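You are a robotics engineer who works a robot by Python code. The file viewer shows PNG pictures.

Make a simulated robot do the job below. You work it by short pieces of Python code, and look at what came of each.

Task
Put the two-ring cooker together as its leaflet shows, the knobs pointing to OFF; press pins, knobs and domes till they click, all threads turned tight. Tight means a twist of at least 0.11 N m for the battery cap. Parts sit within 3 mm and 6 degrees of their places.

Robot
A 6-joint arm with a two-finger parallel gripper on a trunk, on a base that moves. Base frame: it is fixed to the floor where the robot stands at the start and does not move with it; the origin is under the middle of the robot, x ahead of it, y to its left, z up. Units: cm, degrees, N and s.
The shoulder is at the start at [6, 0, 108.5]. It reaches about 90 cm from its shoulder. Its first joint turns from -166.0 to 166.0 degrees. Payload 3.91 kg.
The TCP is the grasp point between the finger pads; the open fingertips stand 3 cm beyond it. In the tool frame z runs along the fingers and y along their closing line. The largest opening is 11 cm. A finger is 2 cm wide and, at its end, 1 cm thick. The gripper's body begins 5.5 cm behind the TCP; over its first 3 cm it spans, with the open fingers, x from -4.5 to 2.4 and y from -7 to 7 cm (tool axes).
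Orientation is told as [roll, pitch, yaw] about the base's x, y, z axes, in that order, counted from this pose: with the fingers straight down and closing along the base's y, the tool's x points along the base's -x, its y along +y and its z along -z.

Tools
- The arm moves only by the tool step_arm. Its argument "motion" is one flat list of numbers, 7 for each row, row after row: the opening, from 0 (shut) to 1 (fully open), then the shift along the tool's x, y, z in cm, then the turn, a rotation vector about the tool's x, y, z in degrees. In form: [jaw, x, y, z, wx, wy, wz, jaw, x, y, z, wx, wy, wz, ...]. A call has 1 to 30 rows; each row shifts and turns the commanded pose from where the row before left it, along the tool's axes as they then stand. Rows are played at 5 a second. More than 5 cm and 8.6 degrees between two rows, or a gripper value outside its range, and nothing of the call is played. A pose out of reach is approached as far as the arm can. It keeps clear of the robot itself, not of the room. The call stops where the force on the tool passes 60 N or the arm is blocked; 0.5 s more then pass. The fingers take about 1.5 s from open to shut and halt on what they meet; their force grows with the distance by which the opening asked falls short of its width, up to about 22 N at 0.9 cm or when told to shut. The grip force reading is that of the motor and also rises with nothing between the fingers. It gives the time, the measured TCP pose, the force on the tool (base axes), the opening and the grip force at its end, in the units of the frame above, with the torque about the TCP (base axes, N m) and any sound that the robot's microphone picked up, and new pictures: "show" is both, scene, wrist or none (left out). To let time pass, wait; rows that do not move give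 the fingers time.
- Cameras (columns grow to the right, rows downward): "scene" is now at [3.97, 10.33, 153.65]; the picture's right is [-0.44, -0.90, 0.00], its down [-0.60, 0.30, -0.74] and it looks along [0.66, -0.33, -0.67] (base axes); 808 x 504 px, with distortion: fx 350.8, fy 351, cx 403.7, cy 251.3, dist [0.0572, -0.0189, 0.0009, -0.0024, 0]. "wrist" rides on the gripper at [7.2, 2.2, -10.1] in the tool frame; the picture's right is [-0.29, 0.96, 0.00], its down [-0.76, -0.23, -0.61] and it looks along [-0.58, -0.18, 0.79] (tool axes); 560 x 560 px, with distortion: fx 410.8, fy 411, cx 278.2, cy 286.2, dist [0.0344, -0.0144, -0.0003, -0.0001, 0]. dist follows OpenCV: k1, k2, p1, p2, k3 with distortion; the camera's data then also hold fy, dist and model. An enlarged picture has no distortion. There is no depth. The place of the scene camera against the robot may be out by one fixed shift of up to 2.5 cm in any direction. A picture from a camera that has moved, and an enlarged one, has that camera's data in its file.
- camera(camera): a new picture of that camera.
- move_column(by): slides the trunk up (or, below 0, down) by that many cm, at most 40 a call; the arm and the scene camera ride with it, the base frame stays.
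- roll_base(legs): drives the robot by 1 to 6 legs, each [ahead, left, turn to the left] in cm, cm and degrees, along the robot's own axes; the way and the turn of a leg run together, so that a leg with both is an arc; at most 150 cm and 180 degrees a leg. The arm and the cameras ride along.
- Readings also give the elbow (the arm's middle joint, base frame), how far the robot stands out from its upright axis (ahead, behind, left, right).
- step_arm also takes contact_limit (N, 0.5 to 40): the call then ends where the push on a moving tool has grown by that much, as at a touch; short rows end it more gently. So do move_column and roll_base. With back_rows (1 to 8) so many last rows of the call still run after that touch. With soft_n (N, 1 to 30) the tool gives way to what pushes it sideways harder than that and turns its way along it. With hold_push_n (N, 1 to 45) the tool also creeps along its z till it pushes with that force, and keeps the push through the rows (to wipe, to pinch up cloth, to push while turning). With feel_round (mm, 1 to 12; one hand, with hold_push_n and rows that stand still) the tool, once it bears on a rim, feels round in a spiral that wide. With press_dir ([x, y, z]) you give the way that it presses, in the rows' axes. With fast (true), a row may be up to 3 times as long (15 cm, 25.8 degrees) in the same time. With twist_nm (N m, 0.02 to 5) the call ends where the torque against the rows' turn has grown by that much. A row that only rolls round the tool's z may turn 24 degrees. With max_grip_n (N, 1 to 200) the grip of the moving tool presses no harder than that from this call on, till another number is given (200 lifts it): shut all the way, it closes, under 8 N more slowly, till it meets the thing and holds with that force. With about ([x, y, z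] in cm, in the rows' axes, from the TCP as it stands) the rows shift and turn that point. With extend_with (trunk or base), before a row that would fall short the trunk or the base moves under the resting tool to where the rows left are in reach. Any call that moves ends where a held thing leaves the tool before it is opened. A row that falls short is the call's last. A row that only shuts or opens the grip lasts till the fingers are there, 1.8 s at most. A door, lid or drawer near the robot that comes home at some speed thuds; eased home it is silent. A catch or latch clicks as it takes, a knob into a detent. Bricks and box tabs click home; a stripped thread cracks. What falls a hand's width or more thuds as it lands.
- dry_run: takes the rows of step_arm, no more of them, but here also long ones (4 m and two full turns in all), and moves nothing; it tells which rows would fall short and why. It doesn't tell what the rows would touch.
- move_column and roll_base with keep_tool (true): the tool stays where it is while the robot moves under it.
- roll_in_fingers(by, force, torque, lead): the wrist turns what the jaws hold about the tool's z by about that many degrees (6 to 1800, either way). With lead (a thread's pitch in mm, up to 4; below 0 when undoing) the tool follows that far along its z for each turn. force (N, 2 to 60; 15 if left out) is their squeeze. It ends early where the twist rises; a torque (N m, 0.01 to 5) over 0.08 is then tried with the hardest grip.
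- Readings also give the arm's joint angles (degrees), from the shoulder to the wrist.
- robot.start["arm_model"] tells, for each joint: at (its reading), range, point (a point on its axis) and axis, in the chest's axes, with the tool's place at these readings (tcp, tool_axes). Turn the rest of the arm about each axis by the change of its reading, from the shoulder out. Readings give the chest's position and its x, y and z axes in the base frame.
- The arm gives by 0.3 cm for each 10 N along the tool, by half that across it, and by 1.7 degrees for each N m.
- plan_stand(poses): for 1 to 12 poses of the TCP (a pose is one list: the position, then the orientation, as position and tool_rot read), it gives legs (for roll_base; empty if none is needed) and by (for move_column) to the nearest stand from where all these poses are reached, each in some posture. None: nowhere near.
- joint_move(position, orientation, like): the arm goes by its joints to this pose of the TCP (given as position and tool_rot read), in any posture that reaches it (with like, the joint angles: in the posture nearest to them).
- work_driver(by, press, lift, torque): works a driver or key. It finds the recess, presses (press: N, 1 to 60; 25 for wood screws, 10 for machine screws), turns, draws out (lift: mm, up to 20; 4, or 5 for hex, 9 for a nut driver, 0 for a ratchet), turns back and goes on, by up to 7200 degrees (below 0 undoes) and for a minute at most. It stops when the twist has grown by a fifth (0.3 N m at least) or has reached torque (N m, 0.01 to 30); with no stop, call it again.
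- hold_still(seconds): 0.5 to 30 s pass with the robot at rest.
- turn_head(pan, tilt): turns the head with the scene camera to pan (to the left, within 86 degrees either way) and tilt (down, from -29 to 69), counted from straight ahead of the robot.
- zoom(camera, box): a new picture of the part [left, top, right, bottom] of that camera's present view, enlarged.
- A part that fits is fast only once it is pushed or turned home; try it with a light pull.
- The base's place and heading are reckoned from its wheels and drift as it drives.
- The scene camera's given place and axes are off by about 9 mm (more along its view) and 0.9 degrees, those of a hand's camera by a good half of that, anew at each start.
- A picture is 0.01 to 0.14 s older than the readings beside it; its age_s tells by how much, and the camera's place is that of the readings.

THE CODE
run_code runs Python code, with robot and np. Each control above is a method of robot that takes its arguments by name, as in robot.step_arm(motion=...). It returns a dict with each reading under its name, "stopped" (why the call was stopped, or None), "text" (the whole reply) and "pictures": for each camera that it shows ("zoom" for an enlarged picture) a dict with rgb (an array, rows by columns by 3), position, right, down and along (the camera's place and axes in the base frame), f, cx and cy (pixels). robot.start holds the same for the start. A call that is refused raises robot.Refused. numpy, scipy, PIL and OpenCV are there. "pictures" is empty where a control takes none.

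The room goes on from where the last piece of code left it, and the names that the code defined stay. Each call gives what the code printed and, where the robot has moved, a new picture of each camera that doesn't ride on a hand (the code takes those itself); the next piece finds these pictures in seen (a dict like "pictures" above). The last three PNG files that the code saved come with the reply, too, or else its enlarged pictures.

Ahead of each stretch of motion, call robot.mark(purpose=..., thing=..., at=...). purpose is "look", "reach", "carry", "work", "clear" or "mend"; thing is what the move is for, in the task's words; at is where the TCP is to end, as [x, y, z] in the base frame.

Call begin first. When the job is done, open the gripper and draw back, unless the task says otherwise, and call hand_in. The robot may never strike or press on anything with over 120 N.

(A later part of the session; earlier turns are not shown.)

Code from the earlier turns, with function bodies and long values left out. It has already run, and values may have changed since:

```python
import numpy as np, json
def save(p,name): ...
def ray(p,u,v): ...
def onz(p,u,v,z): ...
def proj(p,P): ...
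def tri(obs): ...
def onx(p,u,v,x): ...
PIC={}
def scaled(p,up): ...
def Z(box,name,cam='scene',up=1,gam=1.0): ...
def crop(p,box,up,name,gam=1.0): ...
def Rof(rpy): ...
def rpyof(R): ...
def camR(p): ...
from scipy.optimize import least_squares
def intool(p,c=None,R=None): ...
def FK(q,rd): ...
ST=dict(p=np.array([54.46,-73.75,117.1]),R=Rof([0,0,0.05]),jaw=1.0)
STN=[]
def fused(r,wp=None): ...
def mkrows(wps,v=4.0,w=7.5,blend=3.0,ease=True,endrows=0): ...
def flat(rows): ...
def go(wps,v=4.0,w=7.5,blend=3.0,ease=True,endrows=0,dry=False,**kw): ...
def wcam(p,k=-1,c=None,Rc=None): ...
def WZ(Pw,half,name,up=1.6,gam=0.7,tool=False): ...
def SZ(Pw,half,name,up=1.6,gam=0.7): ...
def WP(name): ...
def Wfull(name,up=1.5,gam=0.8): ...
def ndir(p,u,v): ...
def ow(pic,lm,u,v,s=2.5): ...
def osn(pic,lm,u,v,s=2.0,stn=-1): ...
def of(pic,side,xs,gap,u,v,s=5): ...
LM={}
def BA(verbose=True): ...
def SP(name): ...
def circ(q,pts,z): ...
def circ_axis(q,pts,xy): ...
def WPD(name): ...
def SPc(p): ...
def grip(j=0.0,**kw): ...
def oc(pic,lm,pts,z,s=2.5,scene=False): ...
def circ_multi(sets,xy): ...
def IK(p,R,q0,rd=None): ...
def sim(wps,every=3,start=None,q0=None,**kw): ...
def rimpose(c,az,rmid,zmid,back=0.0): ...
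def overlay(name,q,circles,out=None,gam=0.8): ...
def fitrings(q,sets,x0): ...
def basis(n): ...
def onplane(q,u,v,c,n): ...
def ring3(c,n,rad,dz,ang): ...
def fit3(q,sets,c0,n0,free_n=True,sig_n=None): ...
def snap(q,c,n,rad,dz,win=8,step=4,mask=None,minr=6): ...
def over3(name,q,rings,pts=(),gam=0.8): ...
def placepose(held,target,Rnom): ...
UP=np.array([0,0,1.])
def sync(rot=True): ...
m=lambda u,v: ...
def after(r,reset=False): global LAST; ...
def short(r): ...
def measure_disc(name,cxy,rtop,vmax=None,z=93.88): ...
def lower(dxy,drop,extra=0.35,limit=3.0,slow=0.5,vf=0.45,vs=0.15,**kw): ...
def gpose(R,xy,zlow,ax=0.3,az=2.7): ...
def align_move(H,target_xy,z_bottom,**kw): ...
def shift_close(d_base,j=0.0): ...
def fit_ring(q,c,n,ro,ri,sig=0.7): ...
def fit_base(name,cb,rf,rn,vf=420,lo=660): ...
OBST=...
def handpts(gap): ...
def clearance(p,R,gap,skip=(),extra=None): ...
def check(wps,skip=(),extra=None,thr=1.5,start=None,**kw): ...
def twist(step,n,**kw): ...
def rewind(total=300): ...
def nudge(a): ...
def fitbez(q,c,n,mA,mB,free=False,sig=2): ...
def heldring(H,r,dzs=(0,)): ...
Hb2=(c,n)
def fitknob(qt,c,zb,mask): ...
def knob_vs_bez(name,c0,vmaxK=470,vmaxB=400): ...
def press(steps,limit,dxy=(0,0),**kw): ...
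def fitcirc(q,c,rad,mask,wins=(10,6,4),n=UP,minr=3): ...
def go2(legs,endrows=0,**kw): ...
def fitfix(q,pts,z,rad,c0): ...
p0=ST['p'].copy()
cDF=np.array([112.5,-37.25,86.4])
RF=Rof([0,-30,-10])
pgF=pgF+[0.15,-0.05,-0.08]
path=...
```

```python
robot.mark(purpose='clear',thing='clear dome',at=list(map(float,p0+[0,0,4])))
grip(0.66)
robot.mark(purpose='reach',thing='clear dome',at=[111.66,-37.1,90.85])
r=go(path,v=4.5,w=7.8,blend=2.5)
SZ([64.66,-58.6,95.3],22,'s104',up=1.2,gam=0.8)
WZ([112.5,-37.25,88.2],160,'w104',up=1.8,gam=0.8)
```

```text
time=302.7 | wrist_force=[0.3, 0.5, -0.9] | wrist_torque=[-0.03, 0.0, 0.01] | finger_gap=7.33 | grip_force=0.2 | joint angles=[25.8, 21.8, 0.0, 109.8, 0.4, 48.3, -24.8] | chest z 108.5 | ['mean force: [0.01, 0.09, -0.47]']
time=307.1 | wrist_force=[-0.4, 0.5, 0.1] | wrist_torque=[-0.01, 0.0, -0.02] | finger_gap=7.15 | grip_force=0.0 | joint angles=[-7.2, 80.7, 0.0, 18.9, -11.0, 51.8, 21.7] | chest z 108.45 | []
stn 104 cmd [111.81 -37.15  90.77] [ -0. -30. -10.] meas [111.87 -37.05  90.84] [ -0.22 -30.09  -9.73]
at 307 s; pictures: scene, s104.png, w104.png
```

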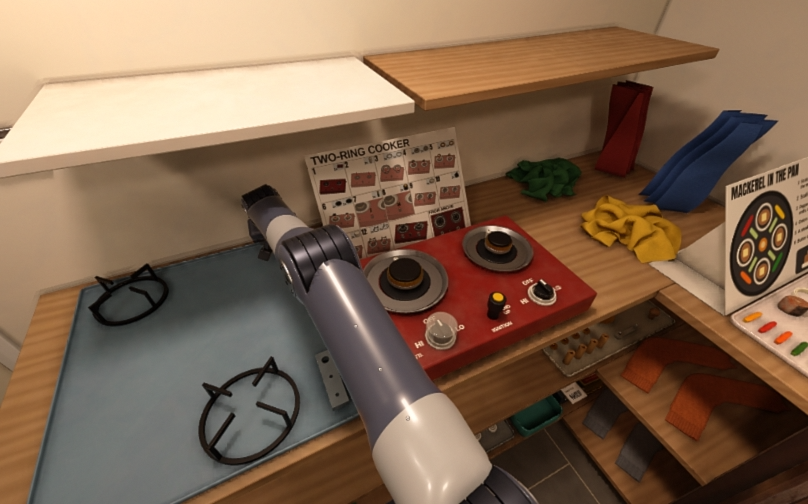

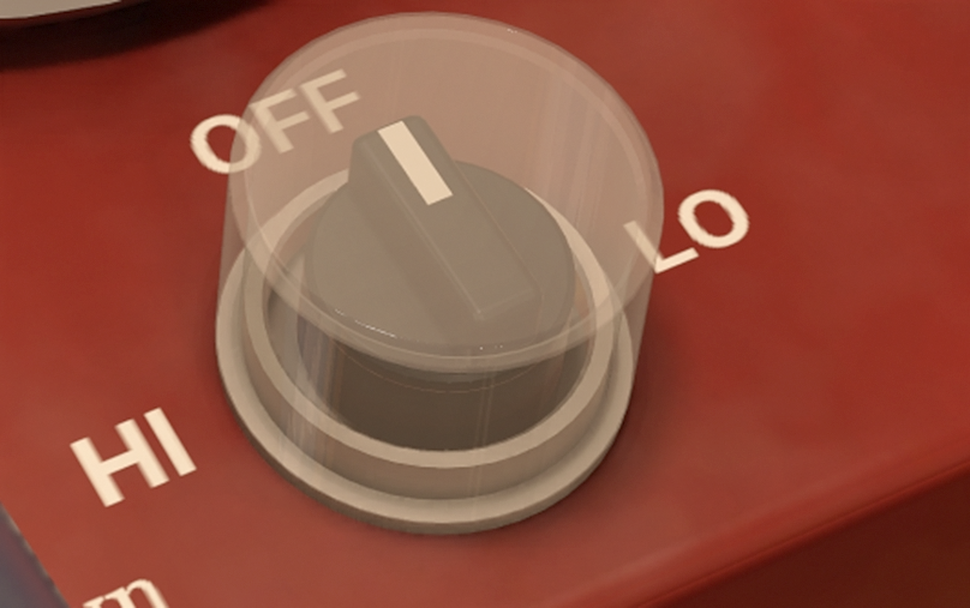

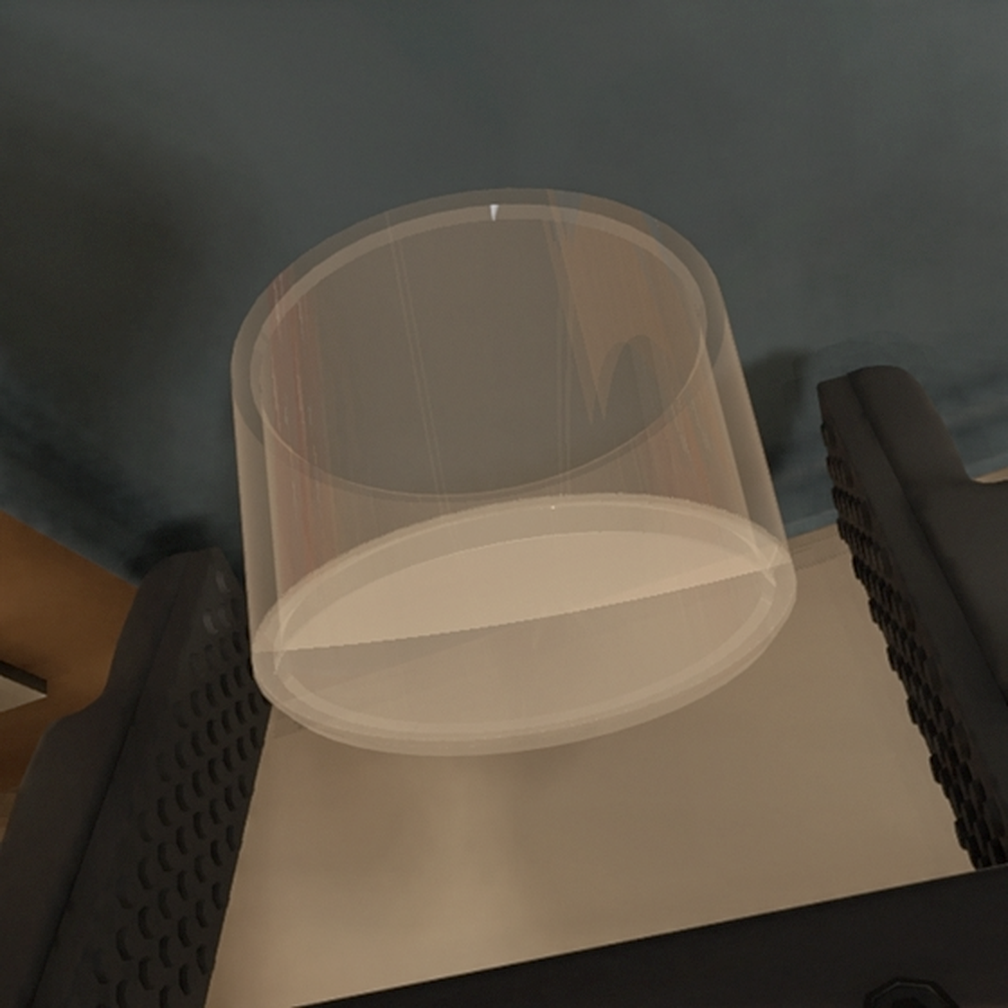

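```python
def fitdome(q,c,n,mA,mB,free=False,sig=2,wins=(10,6,4)):
    for win in wins:
        a=snap(q,c,n,2.962,0,win=win,mask=mA,step=3,minr=2); b=snap(q,c,n,2.92,3.75,win=win,mask=mB,step=3,minr=2)
        c,n,e1,e2=fit3(q,[(a,2.962,0),(b,2.92,3.75)],c,n,free_n=free,sig_n=sig)
    print('dome',c,n,round(e1,3),round(e2,3),len(a),len(b)); return c,n,a+b
q=WP('w104'); s=STN[-1]
botp=[(510,188),(390,212),(290,268),(237,340),(620,205),(700,255)]; topp=[(265,700),(340,740),(460,756),(600,738),(720,688),(790,610)]
print(circ(q,botp,86.4)); c0,r0,_=circ(q,botp,86.4); print(circ_axis(q,topp,c0[:2]))
c,n,pts=fitdome(q,c0,UP,lambda u,v:v<350-(u-230)*0.17,lambda u,v:v>690-(u-260)*0.16,wins=(6,4))
over3('w104',q,[(c,n,2.962,0),(c,n,2.92,3.75)],pts)
pgm=gpose(s['R'],c[:2],87.7,ax=0.2,az=2.05); print(pgm-s['p'], s['R'].T@(pgm-s['p']))
```

```text
(array([112.46, -37.24,  86.4 ]), np.float64(2.9478932904645005), np.float64(0.017849581613667453))
(array([90.25,  2.85]), np.float64(0.0895756654271862))
dome [112.37 -37.22  86.48] [-0.  0.  1.] 0.081 0.025 44 46
[-0.34 -0.01 -0.04] [ 0.31 -0.07 -0.13]
at 307 s; pictures: w104.png
```

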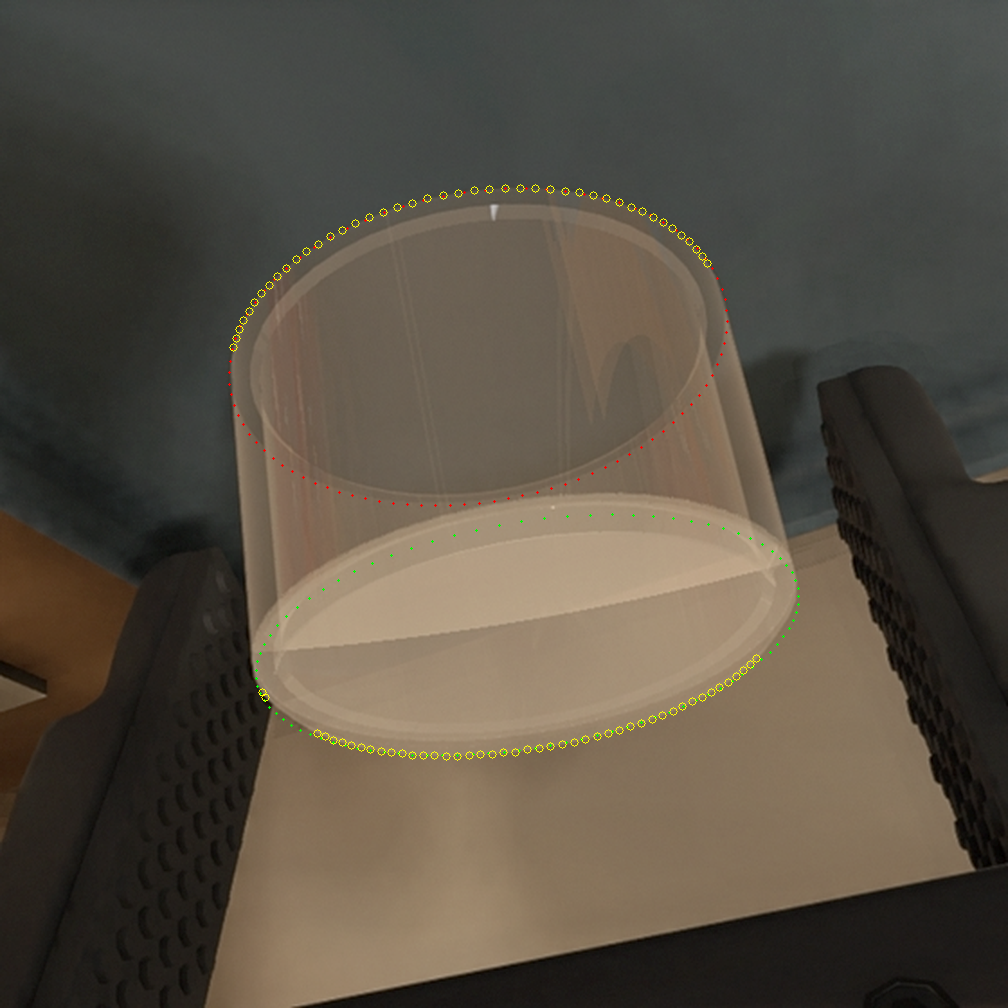

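```python
r=grip(0); after(r)
WZ([112.5,-37.25,88.2],160,'w105',up=1.8,gam=0.8)
q=WP('w105'); s=STN[-1]
c,rr,a=fitcirc(q,[112.47,-37.2,86.4],2.96,lambda u,v:v<350-(u-230)*0.17,wins=(12,6,4),minr=2)
over3('w105',q,[(c,UP,rr,0),(c,UP,2.85,3.8),(c,UP,2.95,3.55)],a)
Hd2=(s['R'].T@(c-s['p']),s['R'].T@UP); print(Hd2)
p0=ST['p'].copy()
pp,Rp=placepose(Hd2,[64.3,-84.1,95.1],Rof([0,-30,-10])); print(pp,rpyof(Rp))
leg1=[(p0+[-1,0.2,3.5],None,0),([98,-37,99],None,0),([87,-48,104.2],None,0),([73,-73,104.6],Rp,0),(pp+[1.5,2,3.3],Rp,0),(pp+[0,0,2.9],Rp,0)]
check(leg1+[(pp,Rp,0)],skip=('domeF','spR'),gap=5.8,extra=heldring(Hd2,2.95),thr=2.5,v=4.5,blend=2); sim(leg1,v=4.5,blend=2,every=4)
```

```text
time=308.3 | wrist_force=[-0.3, -0.6, 0.3] | wrist_torque=[-0.01, 0.02, -0.02] | finger_gap=5.81 | grip_force=21.8 | joint angles=[-7.2, 80.7, 0.0, 18.9, -10.7, 51.8, 21.7] | chest z 108.45 | ['mean force: [0.16, -0.37, 0.28]']
stn 105 cmd [111.81 -37.15  90.77] [ -0. -30. -10.] meas [111.92 -36.97  90.85] [  0.15 -30.07  -9.91]
circle [112.55 -37.07  86.4 ] 2.968 44 0.0048
(array([ 1.67, -0.  ,  4.18]), array([-0.5 ,  0.  , -0.87]))
[ 63.66 -84.    99.55] [  0.15 -30.07 -10.08]
('held', 'bezR') 0.4 at 54 / 55 [ 63.66 -84.    99.55]
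('held', 'table') 0.62 at 0 / 55 [111.61 -37.11  91.48]
('held', 'knobR') 0.97 at 52 / 55 [ 63.66 -84.   101.2 ]
('finger', 'knobR') 0.99 at 54 / 55 [ 63.66 -84.    99.55]
('held', 'cooker') 1.5 at 54 / 55 [ 63.66 -84.    99.55]
('finger', 'bluerimR') 1.58 at 0 / 55 [111.61 -37.11  91.48]
('finger', 'bezR') 1.75 at 54 / 55 [ 63.66 -84.    99.55]
('held', 'bluerimB') 1.83 at 0 / 55 [111.61 -37.11  91.48]
('held', 'bluerimR') 1.94 at 0 / 55 [111.61 -37.11  91.48]
('held', 'burL') 1.98 at 26 / 55 [ 84.22 -52.97 104.28]
('finger', 'table') 1.99 at 0 / 55 [111.61 -37.11  91.48]
0 [111.2  -37.03  92.87] [ -7.  77.  23. -11.  52.  22.] wrist [101.1  -35.25 110.62] err 0.00
4 [ 96.63 -38.37  99.65] [ -8.  47.  71. -16.  35.  29.] wrist [ 86.53 -36.59 117.4 ] err 0.00
8 [ 85.42 -50.82 104.25] [ 7. 28. 94. -3. 29.  5.] wrist [ 75.32 -49.04 122.  ] err 0.00
12 [ 76.83 -66.16 104.49] [ 32.  24.  99.  22.  31. -39.] wrist [ 66.71 -64.41 122.24] err 0.00
16 [ 66.66 -80.28 103.19] [ 57.  29.  95.  35.  41. -71.] wrist [ 56.54 -78.53 120.93] err 0.00
18 [ 63.66 -84.   102.45] [ 63.  31.  92.  36.  44. -77.] wrist [ 53.54 -82.25 120.19] err 0.00
rows 19 max step 14.61384140349081
at 308 s; pictures: scene, w105.png
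```

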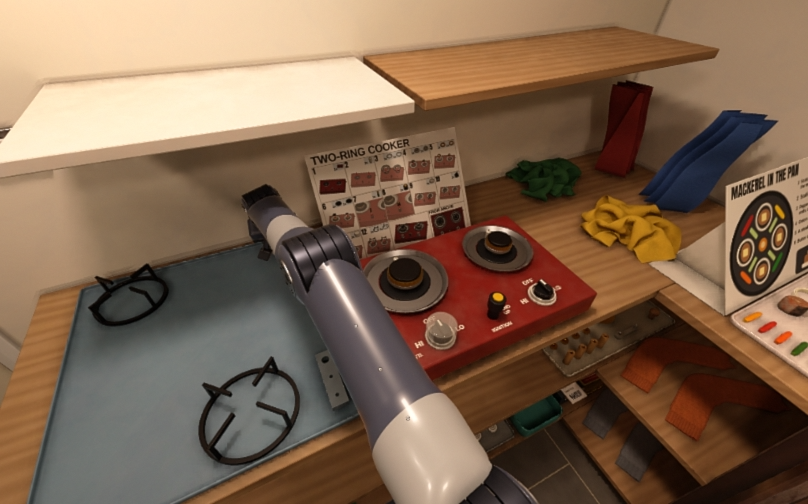

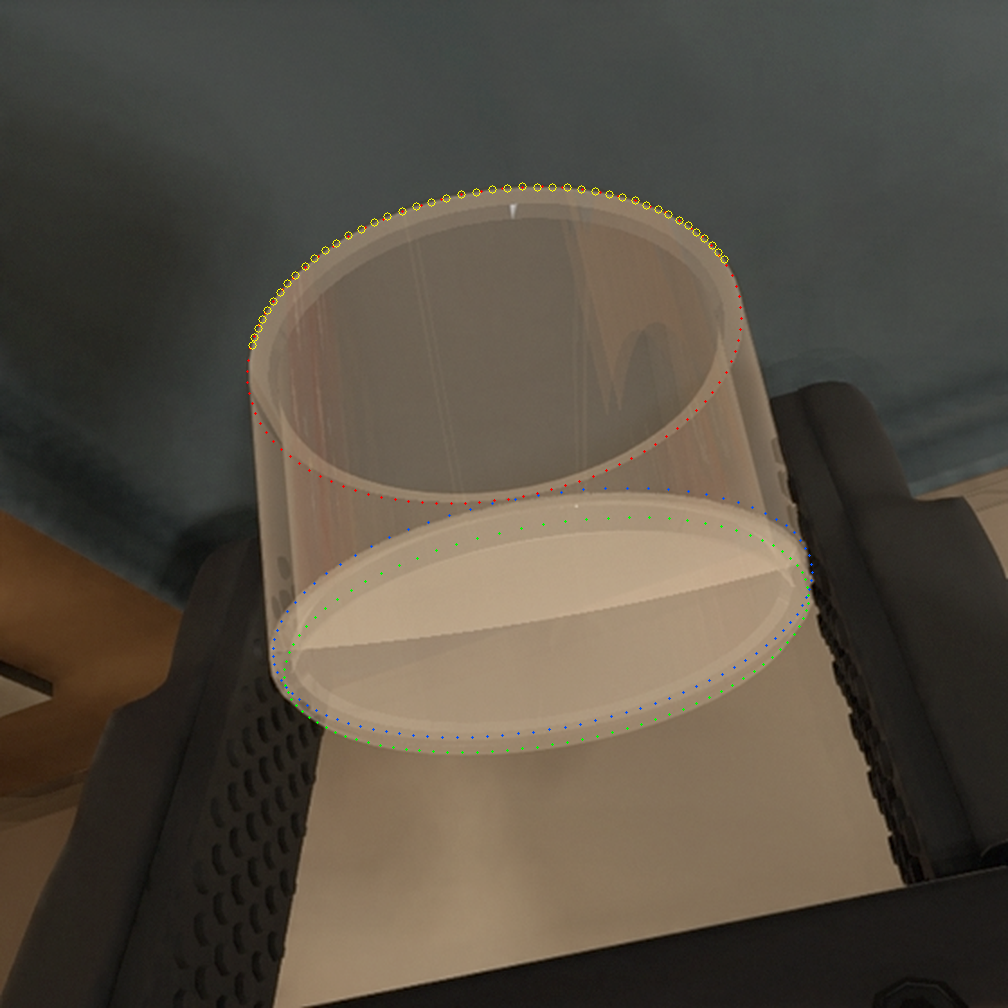

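```python
robot.mark(purpose='carry',thing='clear dome',at=[63.66,-84.0,98.3])
r=go2([(leg1,dict(v=4.5,blend=2.0)),([(pp,Rp,0)],dict(v=1.3))],endrows=1); del OBST['domeF']
WZ(Hd2[0]+Hd2[1]*1.0,160,'w106',up=1.9,gam=0.9,tool=True)
```

```text
time=313.9 | wrist_force=[-0.4, -0.5, 0.0] | wrist_torque=[0.01, -0.03, 0.03] | finger_gap=5.81 | grip_force=21.9 | joint angles=[63.0, 34.8, 0.0, 92.8, 38.7, 40.1, -80.4] | chest z 108.47 | []
stn 106 cmd [ 63.66 -84.    99.55] [  0.15 -30.07 -10.08] meas [ 63.96 -84.06  99.46] [  0.27 -30.08 -10.02]
at 314 s; pictures: scene, w106.png
```

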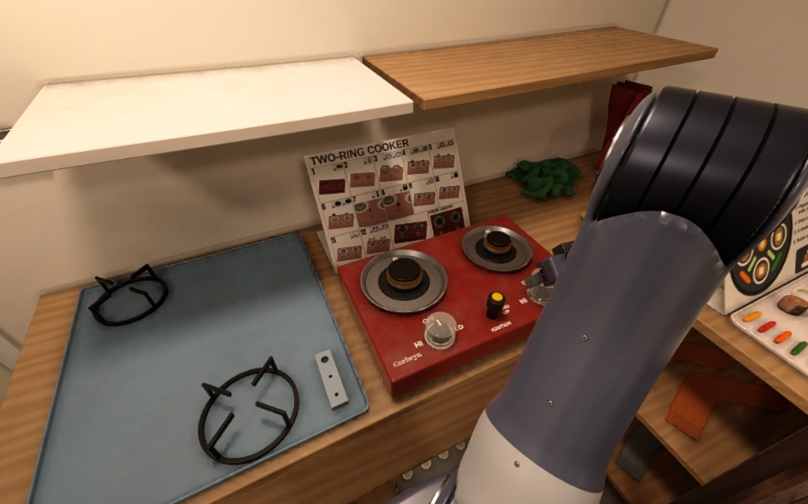

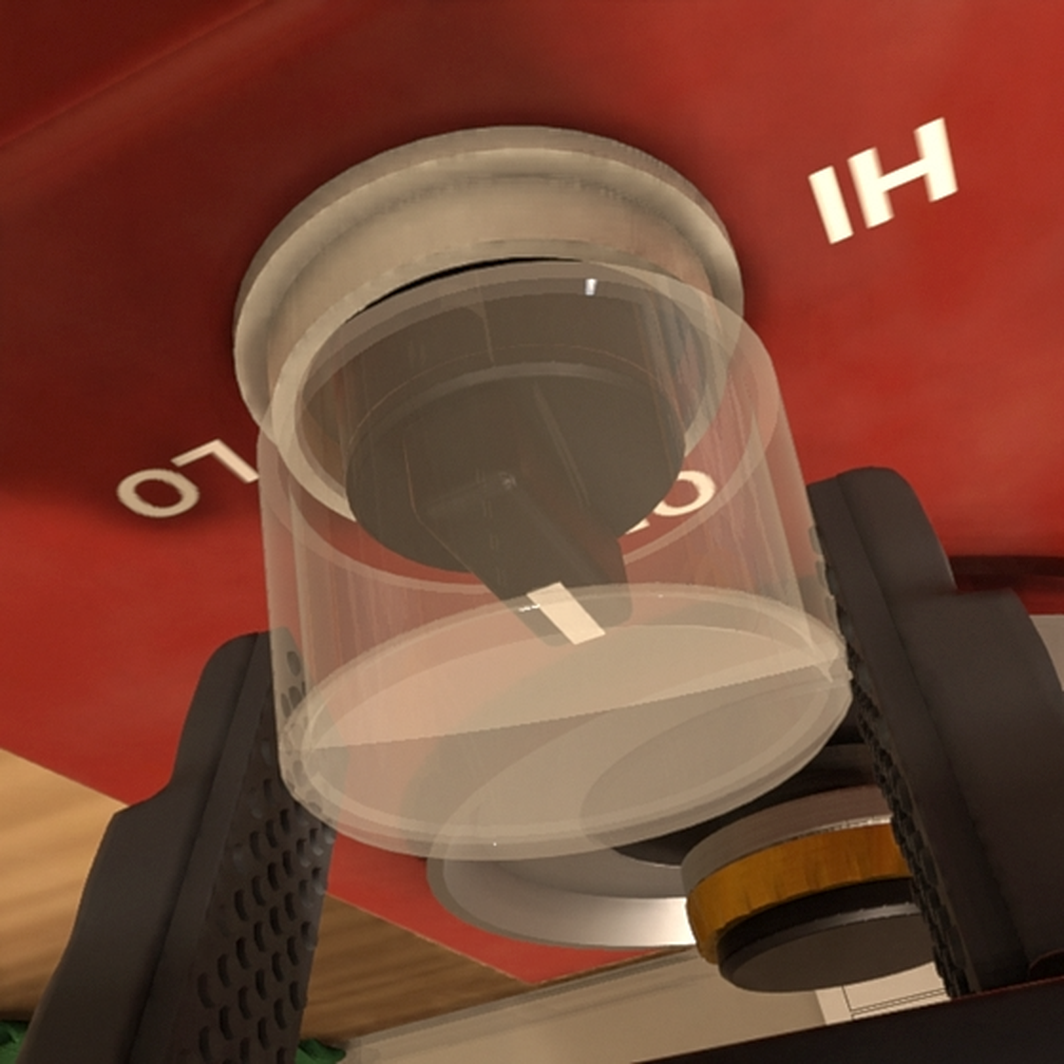

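```python
qw=WP('w106'); qt=intool(PIC['w106']); s=STN[-1]
dw=s['p']+s['R']@Hd2[0]; print('dome',dw,s['R']@Hd2[1])
for z in (93.5,93.57,93.64):
    c1,r1,a1=fitcirc(qw,[64.3,-84.1,z],2.91,lambda u,v:v<300-(u-240)*0.12,wins=(14,8,5,4))
    c2,r2,a2=fitcirc(qw,[c1[0],c1[1],z+1.1],2.337,lambda u,v:v<400 and (u<400),wins=(6,4))
c1,r1,a1=fitcirc(qw,[64.3,-84.1,93.57],2.91,lambda u,v:v<300-(u-240)*0.12,wins=(14,8,5,4))
# same flange fit while the ring was held (known seat), for reference
q2=WP('w82'); s2=STN[82]; cw2=s2['p']+s2['R']@Hb2[0]; print('ref',cw2); fitcirc(q2,cw2,2.89,lambda u,v:v<500-(u-250)*0.15,wins=(5,4))
over3('w106',qw,[(c1,UP,r1,0),(c1,UP,2.337,1.1),(dw,s['R']@Hd2[1],2.968,0),(dw,s['R']@Hd2[1],2.85,3.8)],a1,gam=0.9)
```

```text
dome [ 64.6  -84.15  95.01] [-0. -0.  1.]
circle [ 64.29 -84.15  93.5 ] 2.929 46 0.0026
circle [ 63.85 -84.29  94.6 ] 1.893 18 0.0079
circle [ 64.21 -84.12  93.57] 2.91 47 0.0026
circle [ 63.77 -84.26  94.67] 1.872 17 0.0089
circle [ 64.13 -84.09  93.64] 2.891 47 0.0028
circle [ 64.08 -84.11  94.74] 2.261 14 0.0019
circle [ 64.21 -84.12  93.57] 2.91 47 0.0026
ref [ 63.96 -84.22  95.5 ]
circle [ 63.96 -84.22  95.5 ] 2.913 50 0.0027
at 314 s; pictures: w106.png
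```

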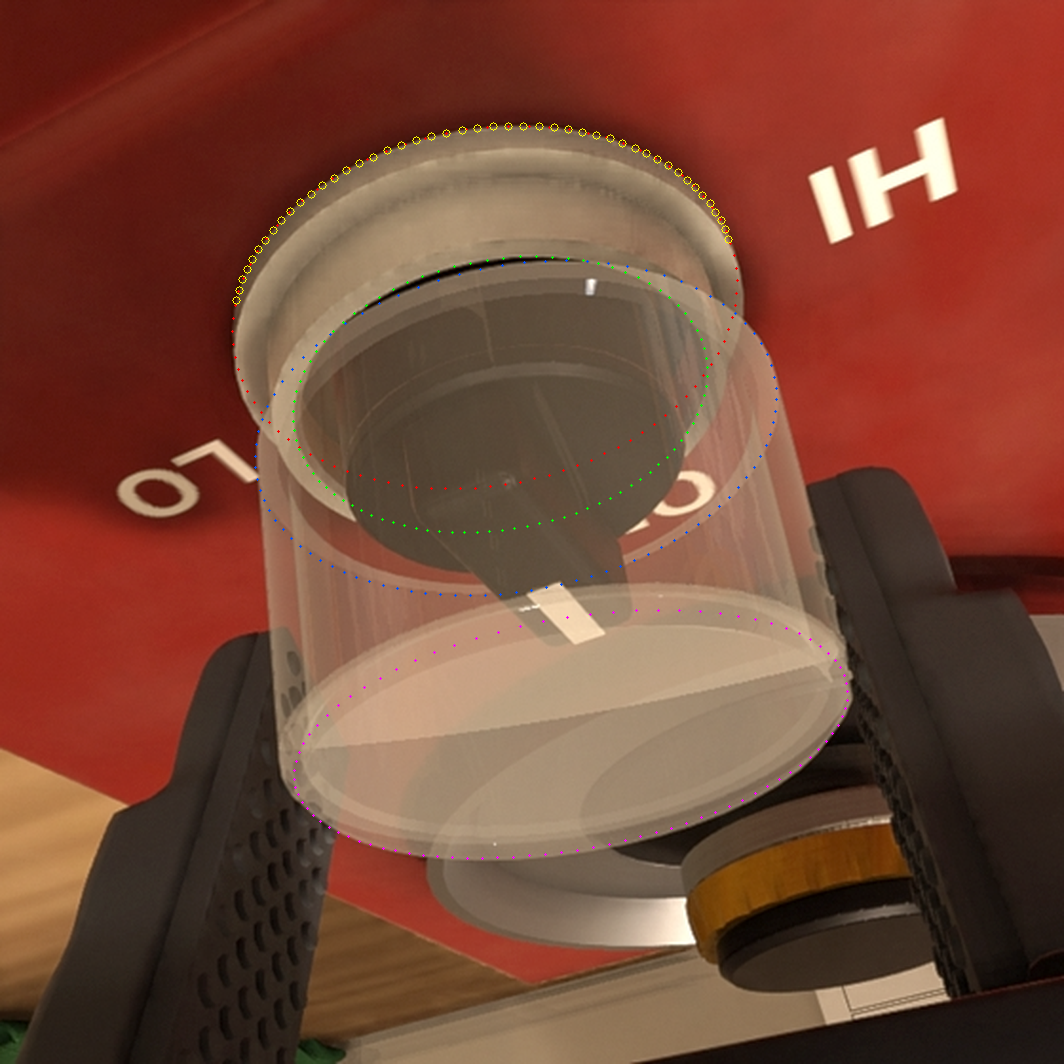

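```python
robot.mark(purpose='work',thing='clear dome',at=[63.6,-84.04,98.3])
r=press([0.03,0.1,0.13,0.15,0.2,0.25,0.25,0.2,0.2,0.15,0.15,0.15],14,dxy=(-0.36,0.025))
s=STN[-1]; print('dome bottom',s['p']+s['R']@Hd2[0])
WZ(Hd2[0]+Hd2[1]*1.0,160,'w107',up=1.9,gam=0.9,tool=True)
```

```text
time=316.9 | wrist_force=[0.4, -0.3, 1.2] | wrist_torque=[-0.04, 0.03, -0.02] | finger_gap=5.81 | grip_force=21.9 | joint angles=[63.5, 35.9, 0.0, 93.6, 40.3, 38.8, -82.8] | chest z 108.46 | ['heard: snap', "stopped in row 12: the force on the tool changed by as much as was asked; the commanded pose now lies on the row's line, as far along as the tool got"]
stn 107 cmd [ 63.6  -84.14  98.3 ] [  0.15 -30.07 -10.08] meas [ 63.6  -84.14  98.3 ] [  0.18 -30.07  -9.9 ]
dome bottom [ 64.23 -84.23  93.85]
at 317 s; pictures: scene, w107.png
```

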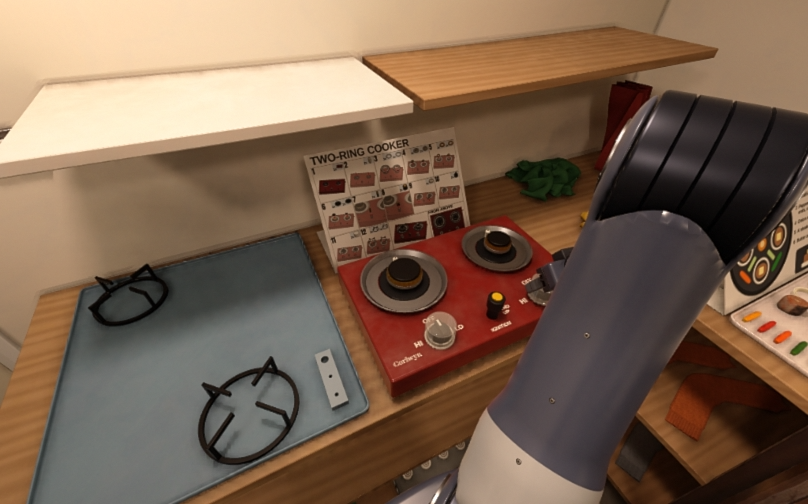

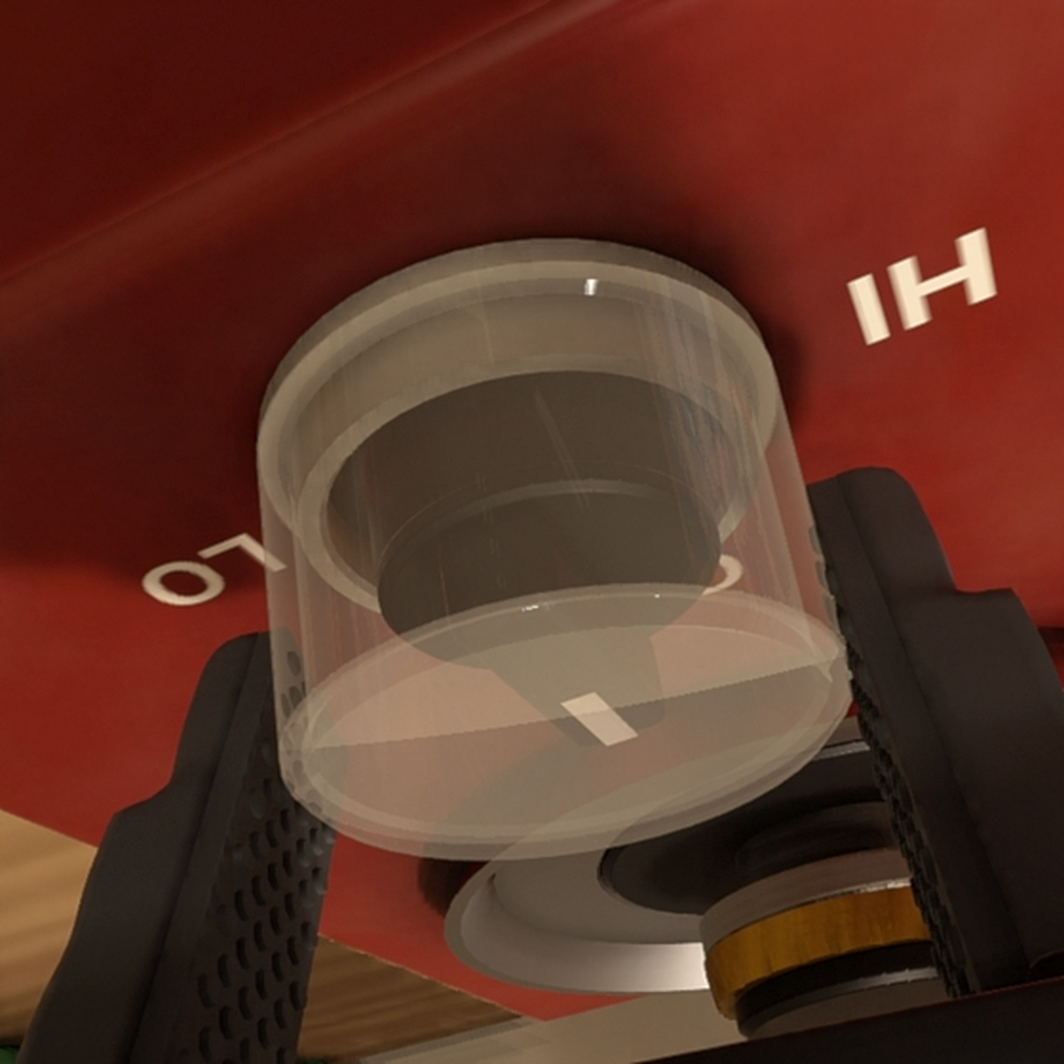

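```python
r=go([(ST['p']+[0,0,0.15],None,0)],v=0.6,endrows=2)
WZ(Hd2[0]+Hd2[1]*1.0,160,'w108',up=1.9,gam=0.9,tool=True)
for nm in ('w107','w108'):
    qt=intool(PIC[nm]); a=snap(qt,Hd2[0],Hd2[1],2.91,-0.3,win=6,mask=lambda u,v:v<330,step=3); print(nm,fit3(qt,[(a,2.91,-0.3)],Hd2[0],Hd2[1],free_n=False)[0], np.mean(a,0))
SZ([70.2,-22.3,88],62,'ssB',up=1.7,gam=0.7)
SZ([109.7,-2.1,88],42,'ssS',up=1.7,gam=0.7)
```

```text
time=317.7 | wrist_force=[0.4, -0.1, 0.2] | wrist_torque=[0.01, -0.03, -0.03] | finger_gap=5.81 | grip_force=21.9 | joint angles=[63.4, 35.8, 0.0, 93.6, 40.1, 39.0, -82.6] | chest z 108.47 | ['mean force: [-0.39, 0.22, -0.1]']
stn 108 cmd [ 63.6  -84.14  98.45] [  0.15 -30.07 -10.08] meas [ 63.54 -84.14  98.36] [  0.32 -30.09 -10.01]
w107 [1.77 0.03 3.93] [556.33 269.49]
w108 [1.77 0.03 3.92] [556.27 269.44]
at 318 s; pictures: scene, w108.png, ssB.png, ssS.png
```

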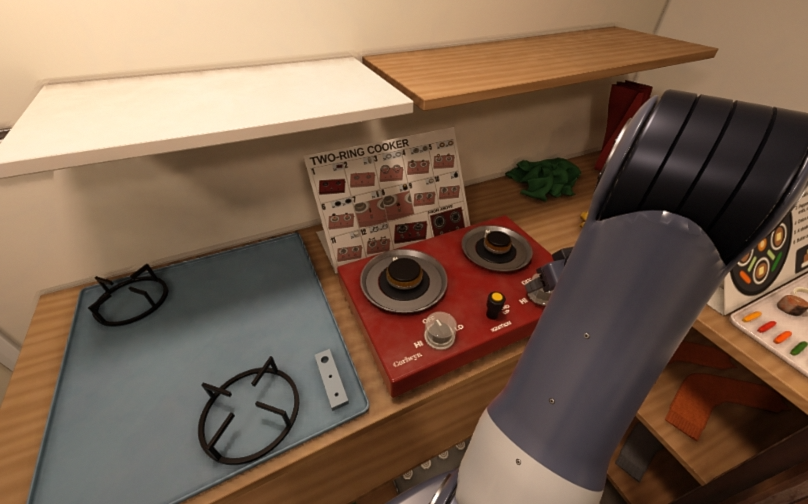

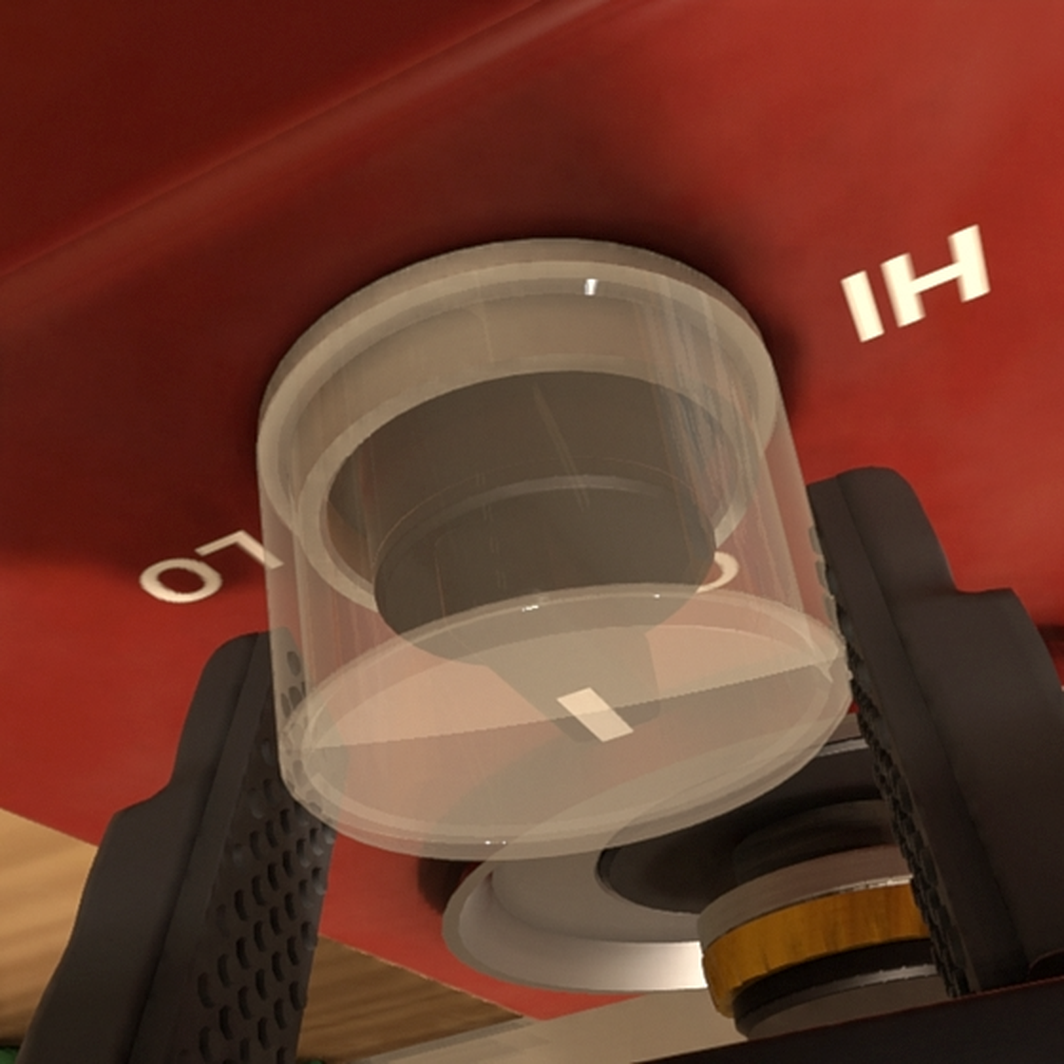

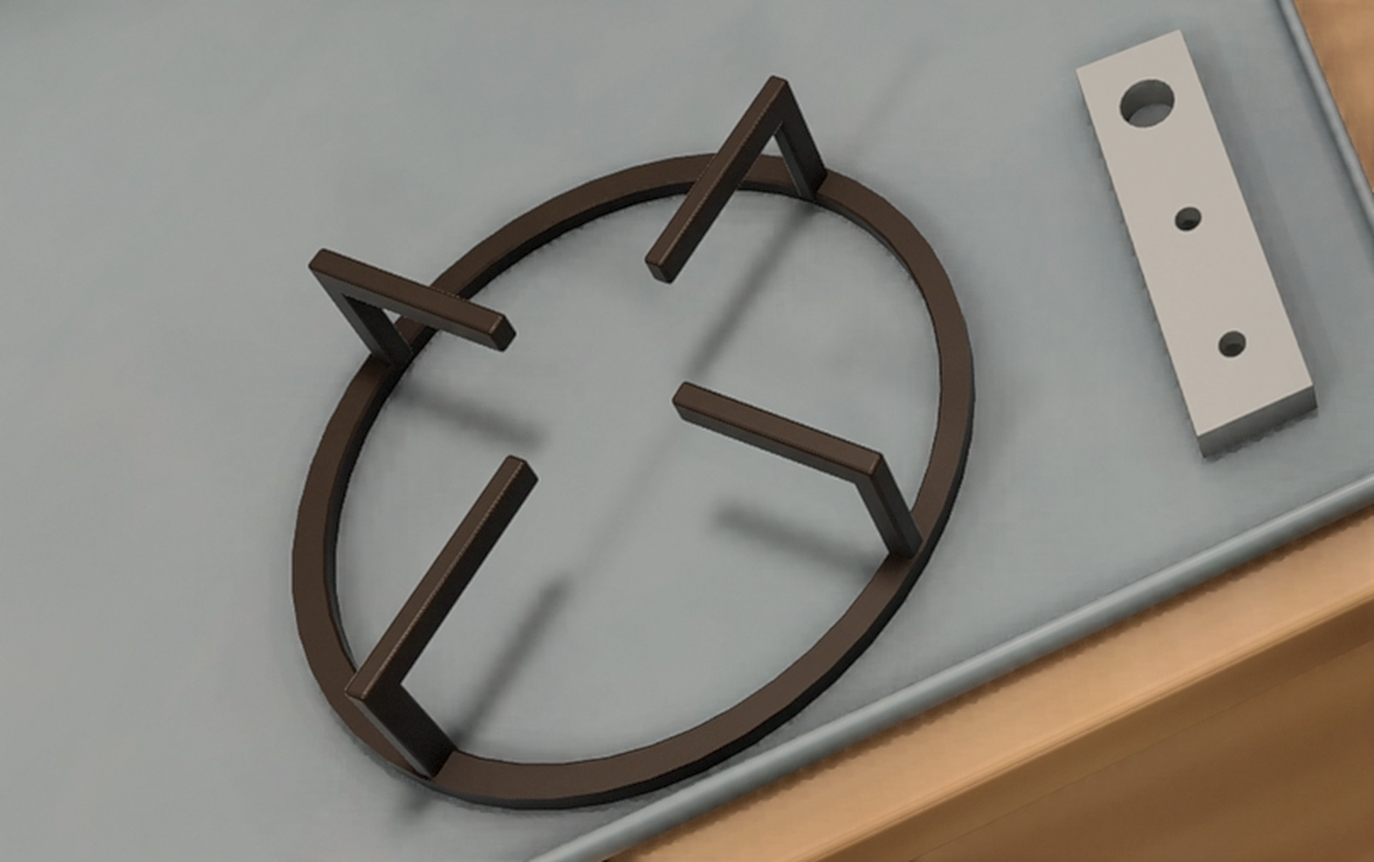

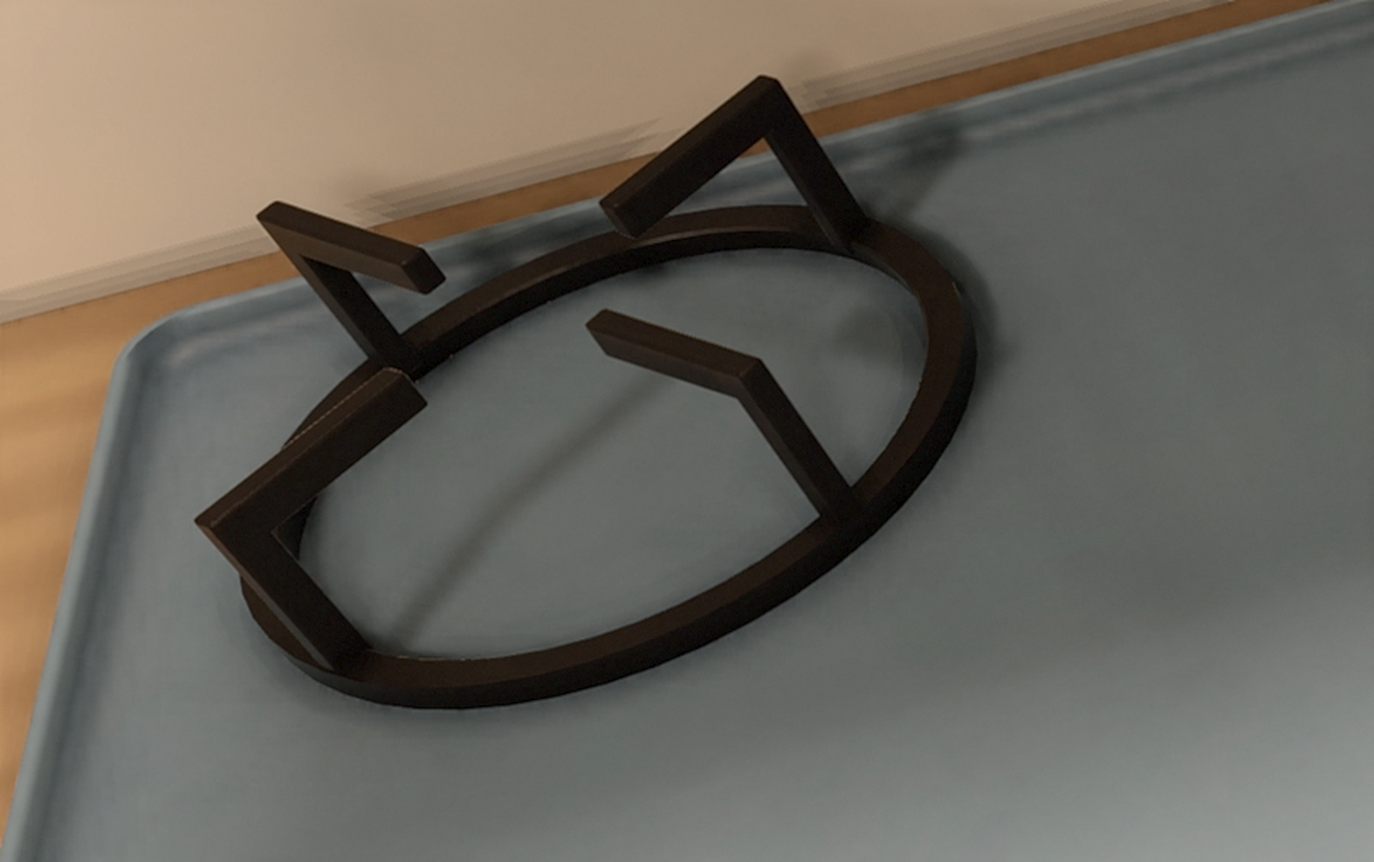

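```python
OBST['domeR']=(64.22,-84.12,2.97,97.65)
SUP={}
data={'ssB':dict(obot=[(470,800),(550,809),(650,796),(760,742),(860,652),(935,545),(970,440)],otop=[(293,570),(310,470),(350,385),(470,250),(560,196),(680,155),(860,183),(930,255)],
      ibot=[(337,560),(360,440),(480,290),(560,235),(660,195),(760,192)],itop=[(500,761),(600,761),(700,728),(800,655),(870,578),(930,470),(940,380)],
      pr=[[(657,257),(778,78)],[(500,320),(318,257)],[(512,459),(355,692)],[(681,392),(877,462)]]),
      'ssS':dict(obot=[(330,688),(450,709),(600,686),(740,625),(860,545),(945,450),(975,370)],otop=[(290,440),(360,366),(450,302),(560,250),(700,211),(800,205),(900,233)],
      ibot=[(298,550),(440,363),(550,300),(660,264),(770,248),(850,257)],itop=[(400,657),(480,659),(600,634),(720,583),(800,530),(890,440),(925,360)],
      pr=[[(607,204),(765,77)],[(413,255),(266,208)],[(393,371),(203,520)],[(596,316),(751,367)]])}
for nm,D_ in data.items():
    q=SP(nm); cb_,rb,e=circ(q,D_['obot'],86.4); print(nm,'outer bottom',cb_,rb,e,' inner bottom',circ(q,D_['ibot'],86.4))
    def f(x):
        c=x[:2]; out=[]
        for key,z,rad in (('obot',86.4,x[2]),('otop',86.4+x[4],x[2]),('ibot',86.4,x[3]),('itop',86.4+x[4],x[3])):
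            out+=[np.linalg.norm(onz(q,u,v,z)[:2]-c)-rad for u,v in D_[key]]
        return out
    s_=least_squares(f,[*cb_[:2],rb,rb-0.8,0.5]); print(' joint',s_.x,np.abs(s_.fun).max()); c=s_.x[:2]
    tips=np.array([p_[0] for p_ in D_['pr']]); outs=np.array([p_[1] for p_ in D_['pr']])
    def g(x):
        out=[]
        for k,(pi_,po_) in enumerate(D_['pr']):
            az=np.radians(x[0]+[0,90,180,270][k]); e_=np.array([np.cos(az),np.sin(az)])
            out+=list(onz(q,*pi_,x[1])[:2]-(x[4:6]+x[2]*e_))+list(onz(q,*po_,x[1])[:2]-(x[4:6]+x[3]*e_))
        return out+list((x[4:6]-c)*2)
    t=least_squares(g,[-45,91,3,8,*c]); print(' prongs az,z,rin,rout,c',t.x,np.abs(t.fun).max())
    SUP[nm]=(s_.x,t.x)
```

```text
ssB outer bottom [ 69.95 -22.39  86.4 ] 8.290497108190701 0.08058549509651769  inner bottom (array([ 70.24, -22.33,  86.4 ]), np.float64(7.560085585096581), np.float64(0.08747112883903974))
 joint [ 70.08 -22.38   8.38   7.68   0.77] 0.11415458816733981
 prongs az,z,rin,rout,c [-45.02  92.04   2.73   8.22  70.09 -22.41] 0.10579248009654663
ssS outer bottom [109.46  -2.2   86.4 ] 7.228446856019939 0.05138530671888919  inner bottom (array([109.43,  -2.21,  86.4 ]), np.float64(6.466260030970945), np.float64(0.05083993706991663))
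 joint [109.44  -2.21   7.21   6.45   0.72] 0.05078492007680868
 prongs az,z,rin,rout,c [-45.69  92.02   2.67   7.04 109.44  -2.21] 0.048496171653784614
at 318 s; pictures: none, as the robot has not moved
```

```python
def zat(q,u,v,xy):
    o,dv=ray(q,u,v); t=((np.array(xy[:2])-o[:2])@dv[:2])/(dv[:2]@dv[:2]); return (o+t*dv)[2]
q=SP('ssB'); P=onz(q,648,262,92.04); print('arm bottom',zat(q,659,283,P)); P=onz(q,492,325,92.04); print(zat(q,503,351,P)); P=onz(q,672,402,92.04); print(zat(q,682,418,P))
print('width',np.linalg.norm(onz(q,646,258,92.04)-onz(q,663,265,92.04)))
q=SP('ssS'); P=onz(q,404,264,92.02); print('S arm bottom',zat(q,426,294,P))
print(LM['burL'],LM['burR'])
cB_=np.array([70.08,-22.39]); eB=np.array([np.cos(np.radians(-135)),np.sin(np.radians(-135))])
gB=np.r_[cB_+3.8*eB,94.5]; RB=Rof([0,0,45]); print(gB)
p0=ST['p'].copy(); ST['jaw']=0.66
path=[(p0+[-0.3,0,4.2],None,0.66),([65,-77,104.5],Rof([0,-26,-4]),0.6),([66,-55,104],Rof([0,-12,20]),0.42),(gB+[0,-4,5],Rof([0,0,43]),0.22),(gB+[0,0,2.6],RB,0.2),(gB,RB,0.2)]
check(path,skip=('domeR','knobR','bezR','spR','supB'),thr=3,v=4.5,w=7.8,blend=2.5); sim(path,v=4.5,w=7.8,blend=2.5,every=3); ST['jaw']=0
```

```text
arm bottom 90.95742302928144
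90.81760484280656
91.15753755632352
width 0.5281688389792211
S arm bottom 91.05837610961689
[ 80.94 -58.92  95.27] [ 80.48 -84.34  95.27]
[ 67.39 -25.08  94.5 ]
('finger', 'tube') 1.86 at 14 / 47 [ 65.43 -67.45 104.28]
('finger', 'cooker') 2.48 at 0 / 47 [ 63.54 -84.14  99.19]
('finger', 'domeL') 2.94 at 24 / 47 [ 66.12 -52.69 103.6 ]
0 [ 63.44 -84.13 100.62] [ 63.  33.  93.  38.  41. -79.] wrist [ 53.32 -82.39 118.36] err 0.00
3 [ 65.14 -73.99 104.43] [ 53.  21. 101.  26.  46. -69.] wrist [ 56.77 -73.77 123.14] err 0.00
6 [ 65.73 -60.96 104.14] [ 35.  13. 110.  15.  47. -58.] wrist [ 60.26 -62.07 123.86] err 0.00
9 [ 66.37 -48.03 102.79] [ 10.  11. 114.   6.  48. -40.] wrist [ 63.49 -49.26 123.05] err 0.00
12 [ 67.06 -35.2  100.56] [-14.  18. 110.   1.  49. -24.] wrist [ 66.17 -35.69 121.04] err 0.00
15 [ 67.39 -25.09  96.02] [-30.  30. 102.  -0.  47. -15.] wrist [ 67.39 -25.09 116.52] err 0.00
16 [ 67.39 -25.08  94.5 ] [-30.  32. 103.  -0.  45. -15.] wrist [ 67.39 -25.08 115.  ] err 0.00
rows 17 max step 8.652728528857175
at 318 s; pictures: none, as the robot has not moved
```

```python
path[1]=([65,-77.5,104.9],Rof([0,-26,-4]),0.6)
robot.mark(purpose='clear',thing='clear dome',at=list(map(float,p0+[-0.3,0,4.2])))
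grip(0.66)
robot.mark(purpose='reach',thing='large pan support',at=[67.39,-25.08,94.0])
r=go(path,v=4.5,w=7.8,blend=2.5,endrows=1)
SZ([64.22,-84.1,95.3],20,'s109',up=1.2,gam=0.8)
Wfull('w109f',up=2.0,gam=0.6)
WZ([67.39,-25.08,91.5],90,'w109',up=1.8,gam=0.55)
```

```text
time=318.3 | wrist_force=[0.6, 0.1, -0.1] | wrist_torque=[0.04, 0.03, -0.01] | finger_gap=7.24 | grip_force=0.1 | joint angles=[63.5, 35.8, 0.0, 93.4, 39.9, 39.1, -82.4] | chest z 108.47 | ['mean force: [-0.13, -0.08, -0.46]']
time=322.8 | wrist_force=[0.4, 0.1, -0.8] | wrist_torque=[0.0, -0.05, -0.01] | finger_gap=2.2 | grip_force=0.1 | joint angles=[-29.5, 31.6, 0.0, 103.7, 0.5, 44.6, -15.9] | chest z 108.46 | []
stn 109 cmd [ 67.39 -25.08  94.5 ] [ 0.  0. 45.] meas [ 67.13 -24.99  94.52] [ 0.27 -0.05 45.17]
at 323 s; pictures: scene, s109.png, w109f.png, w109.png
```

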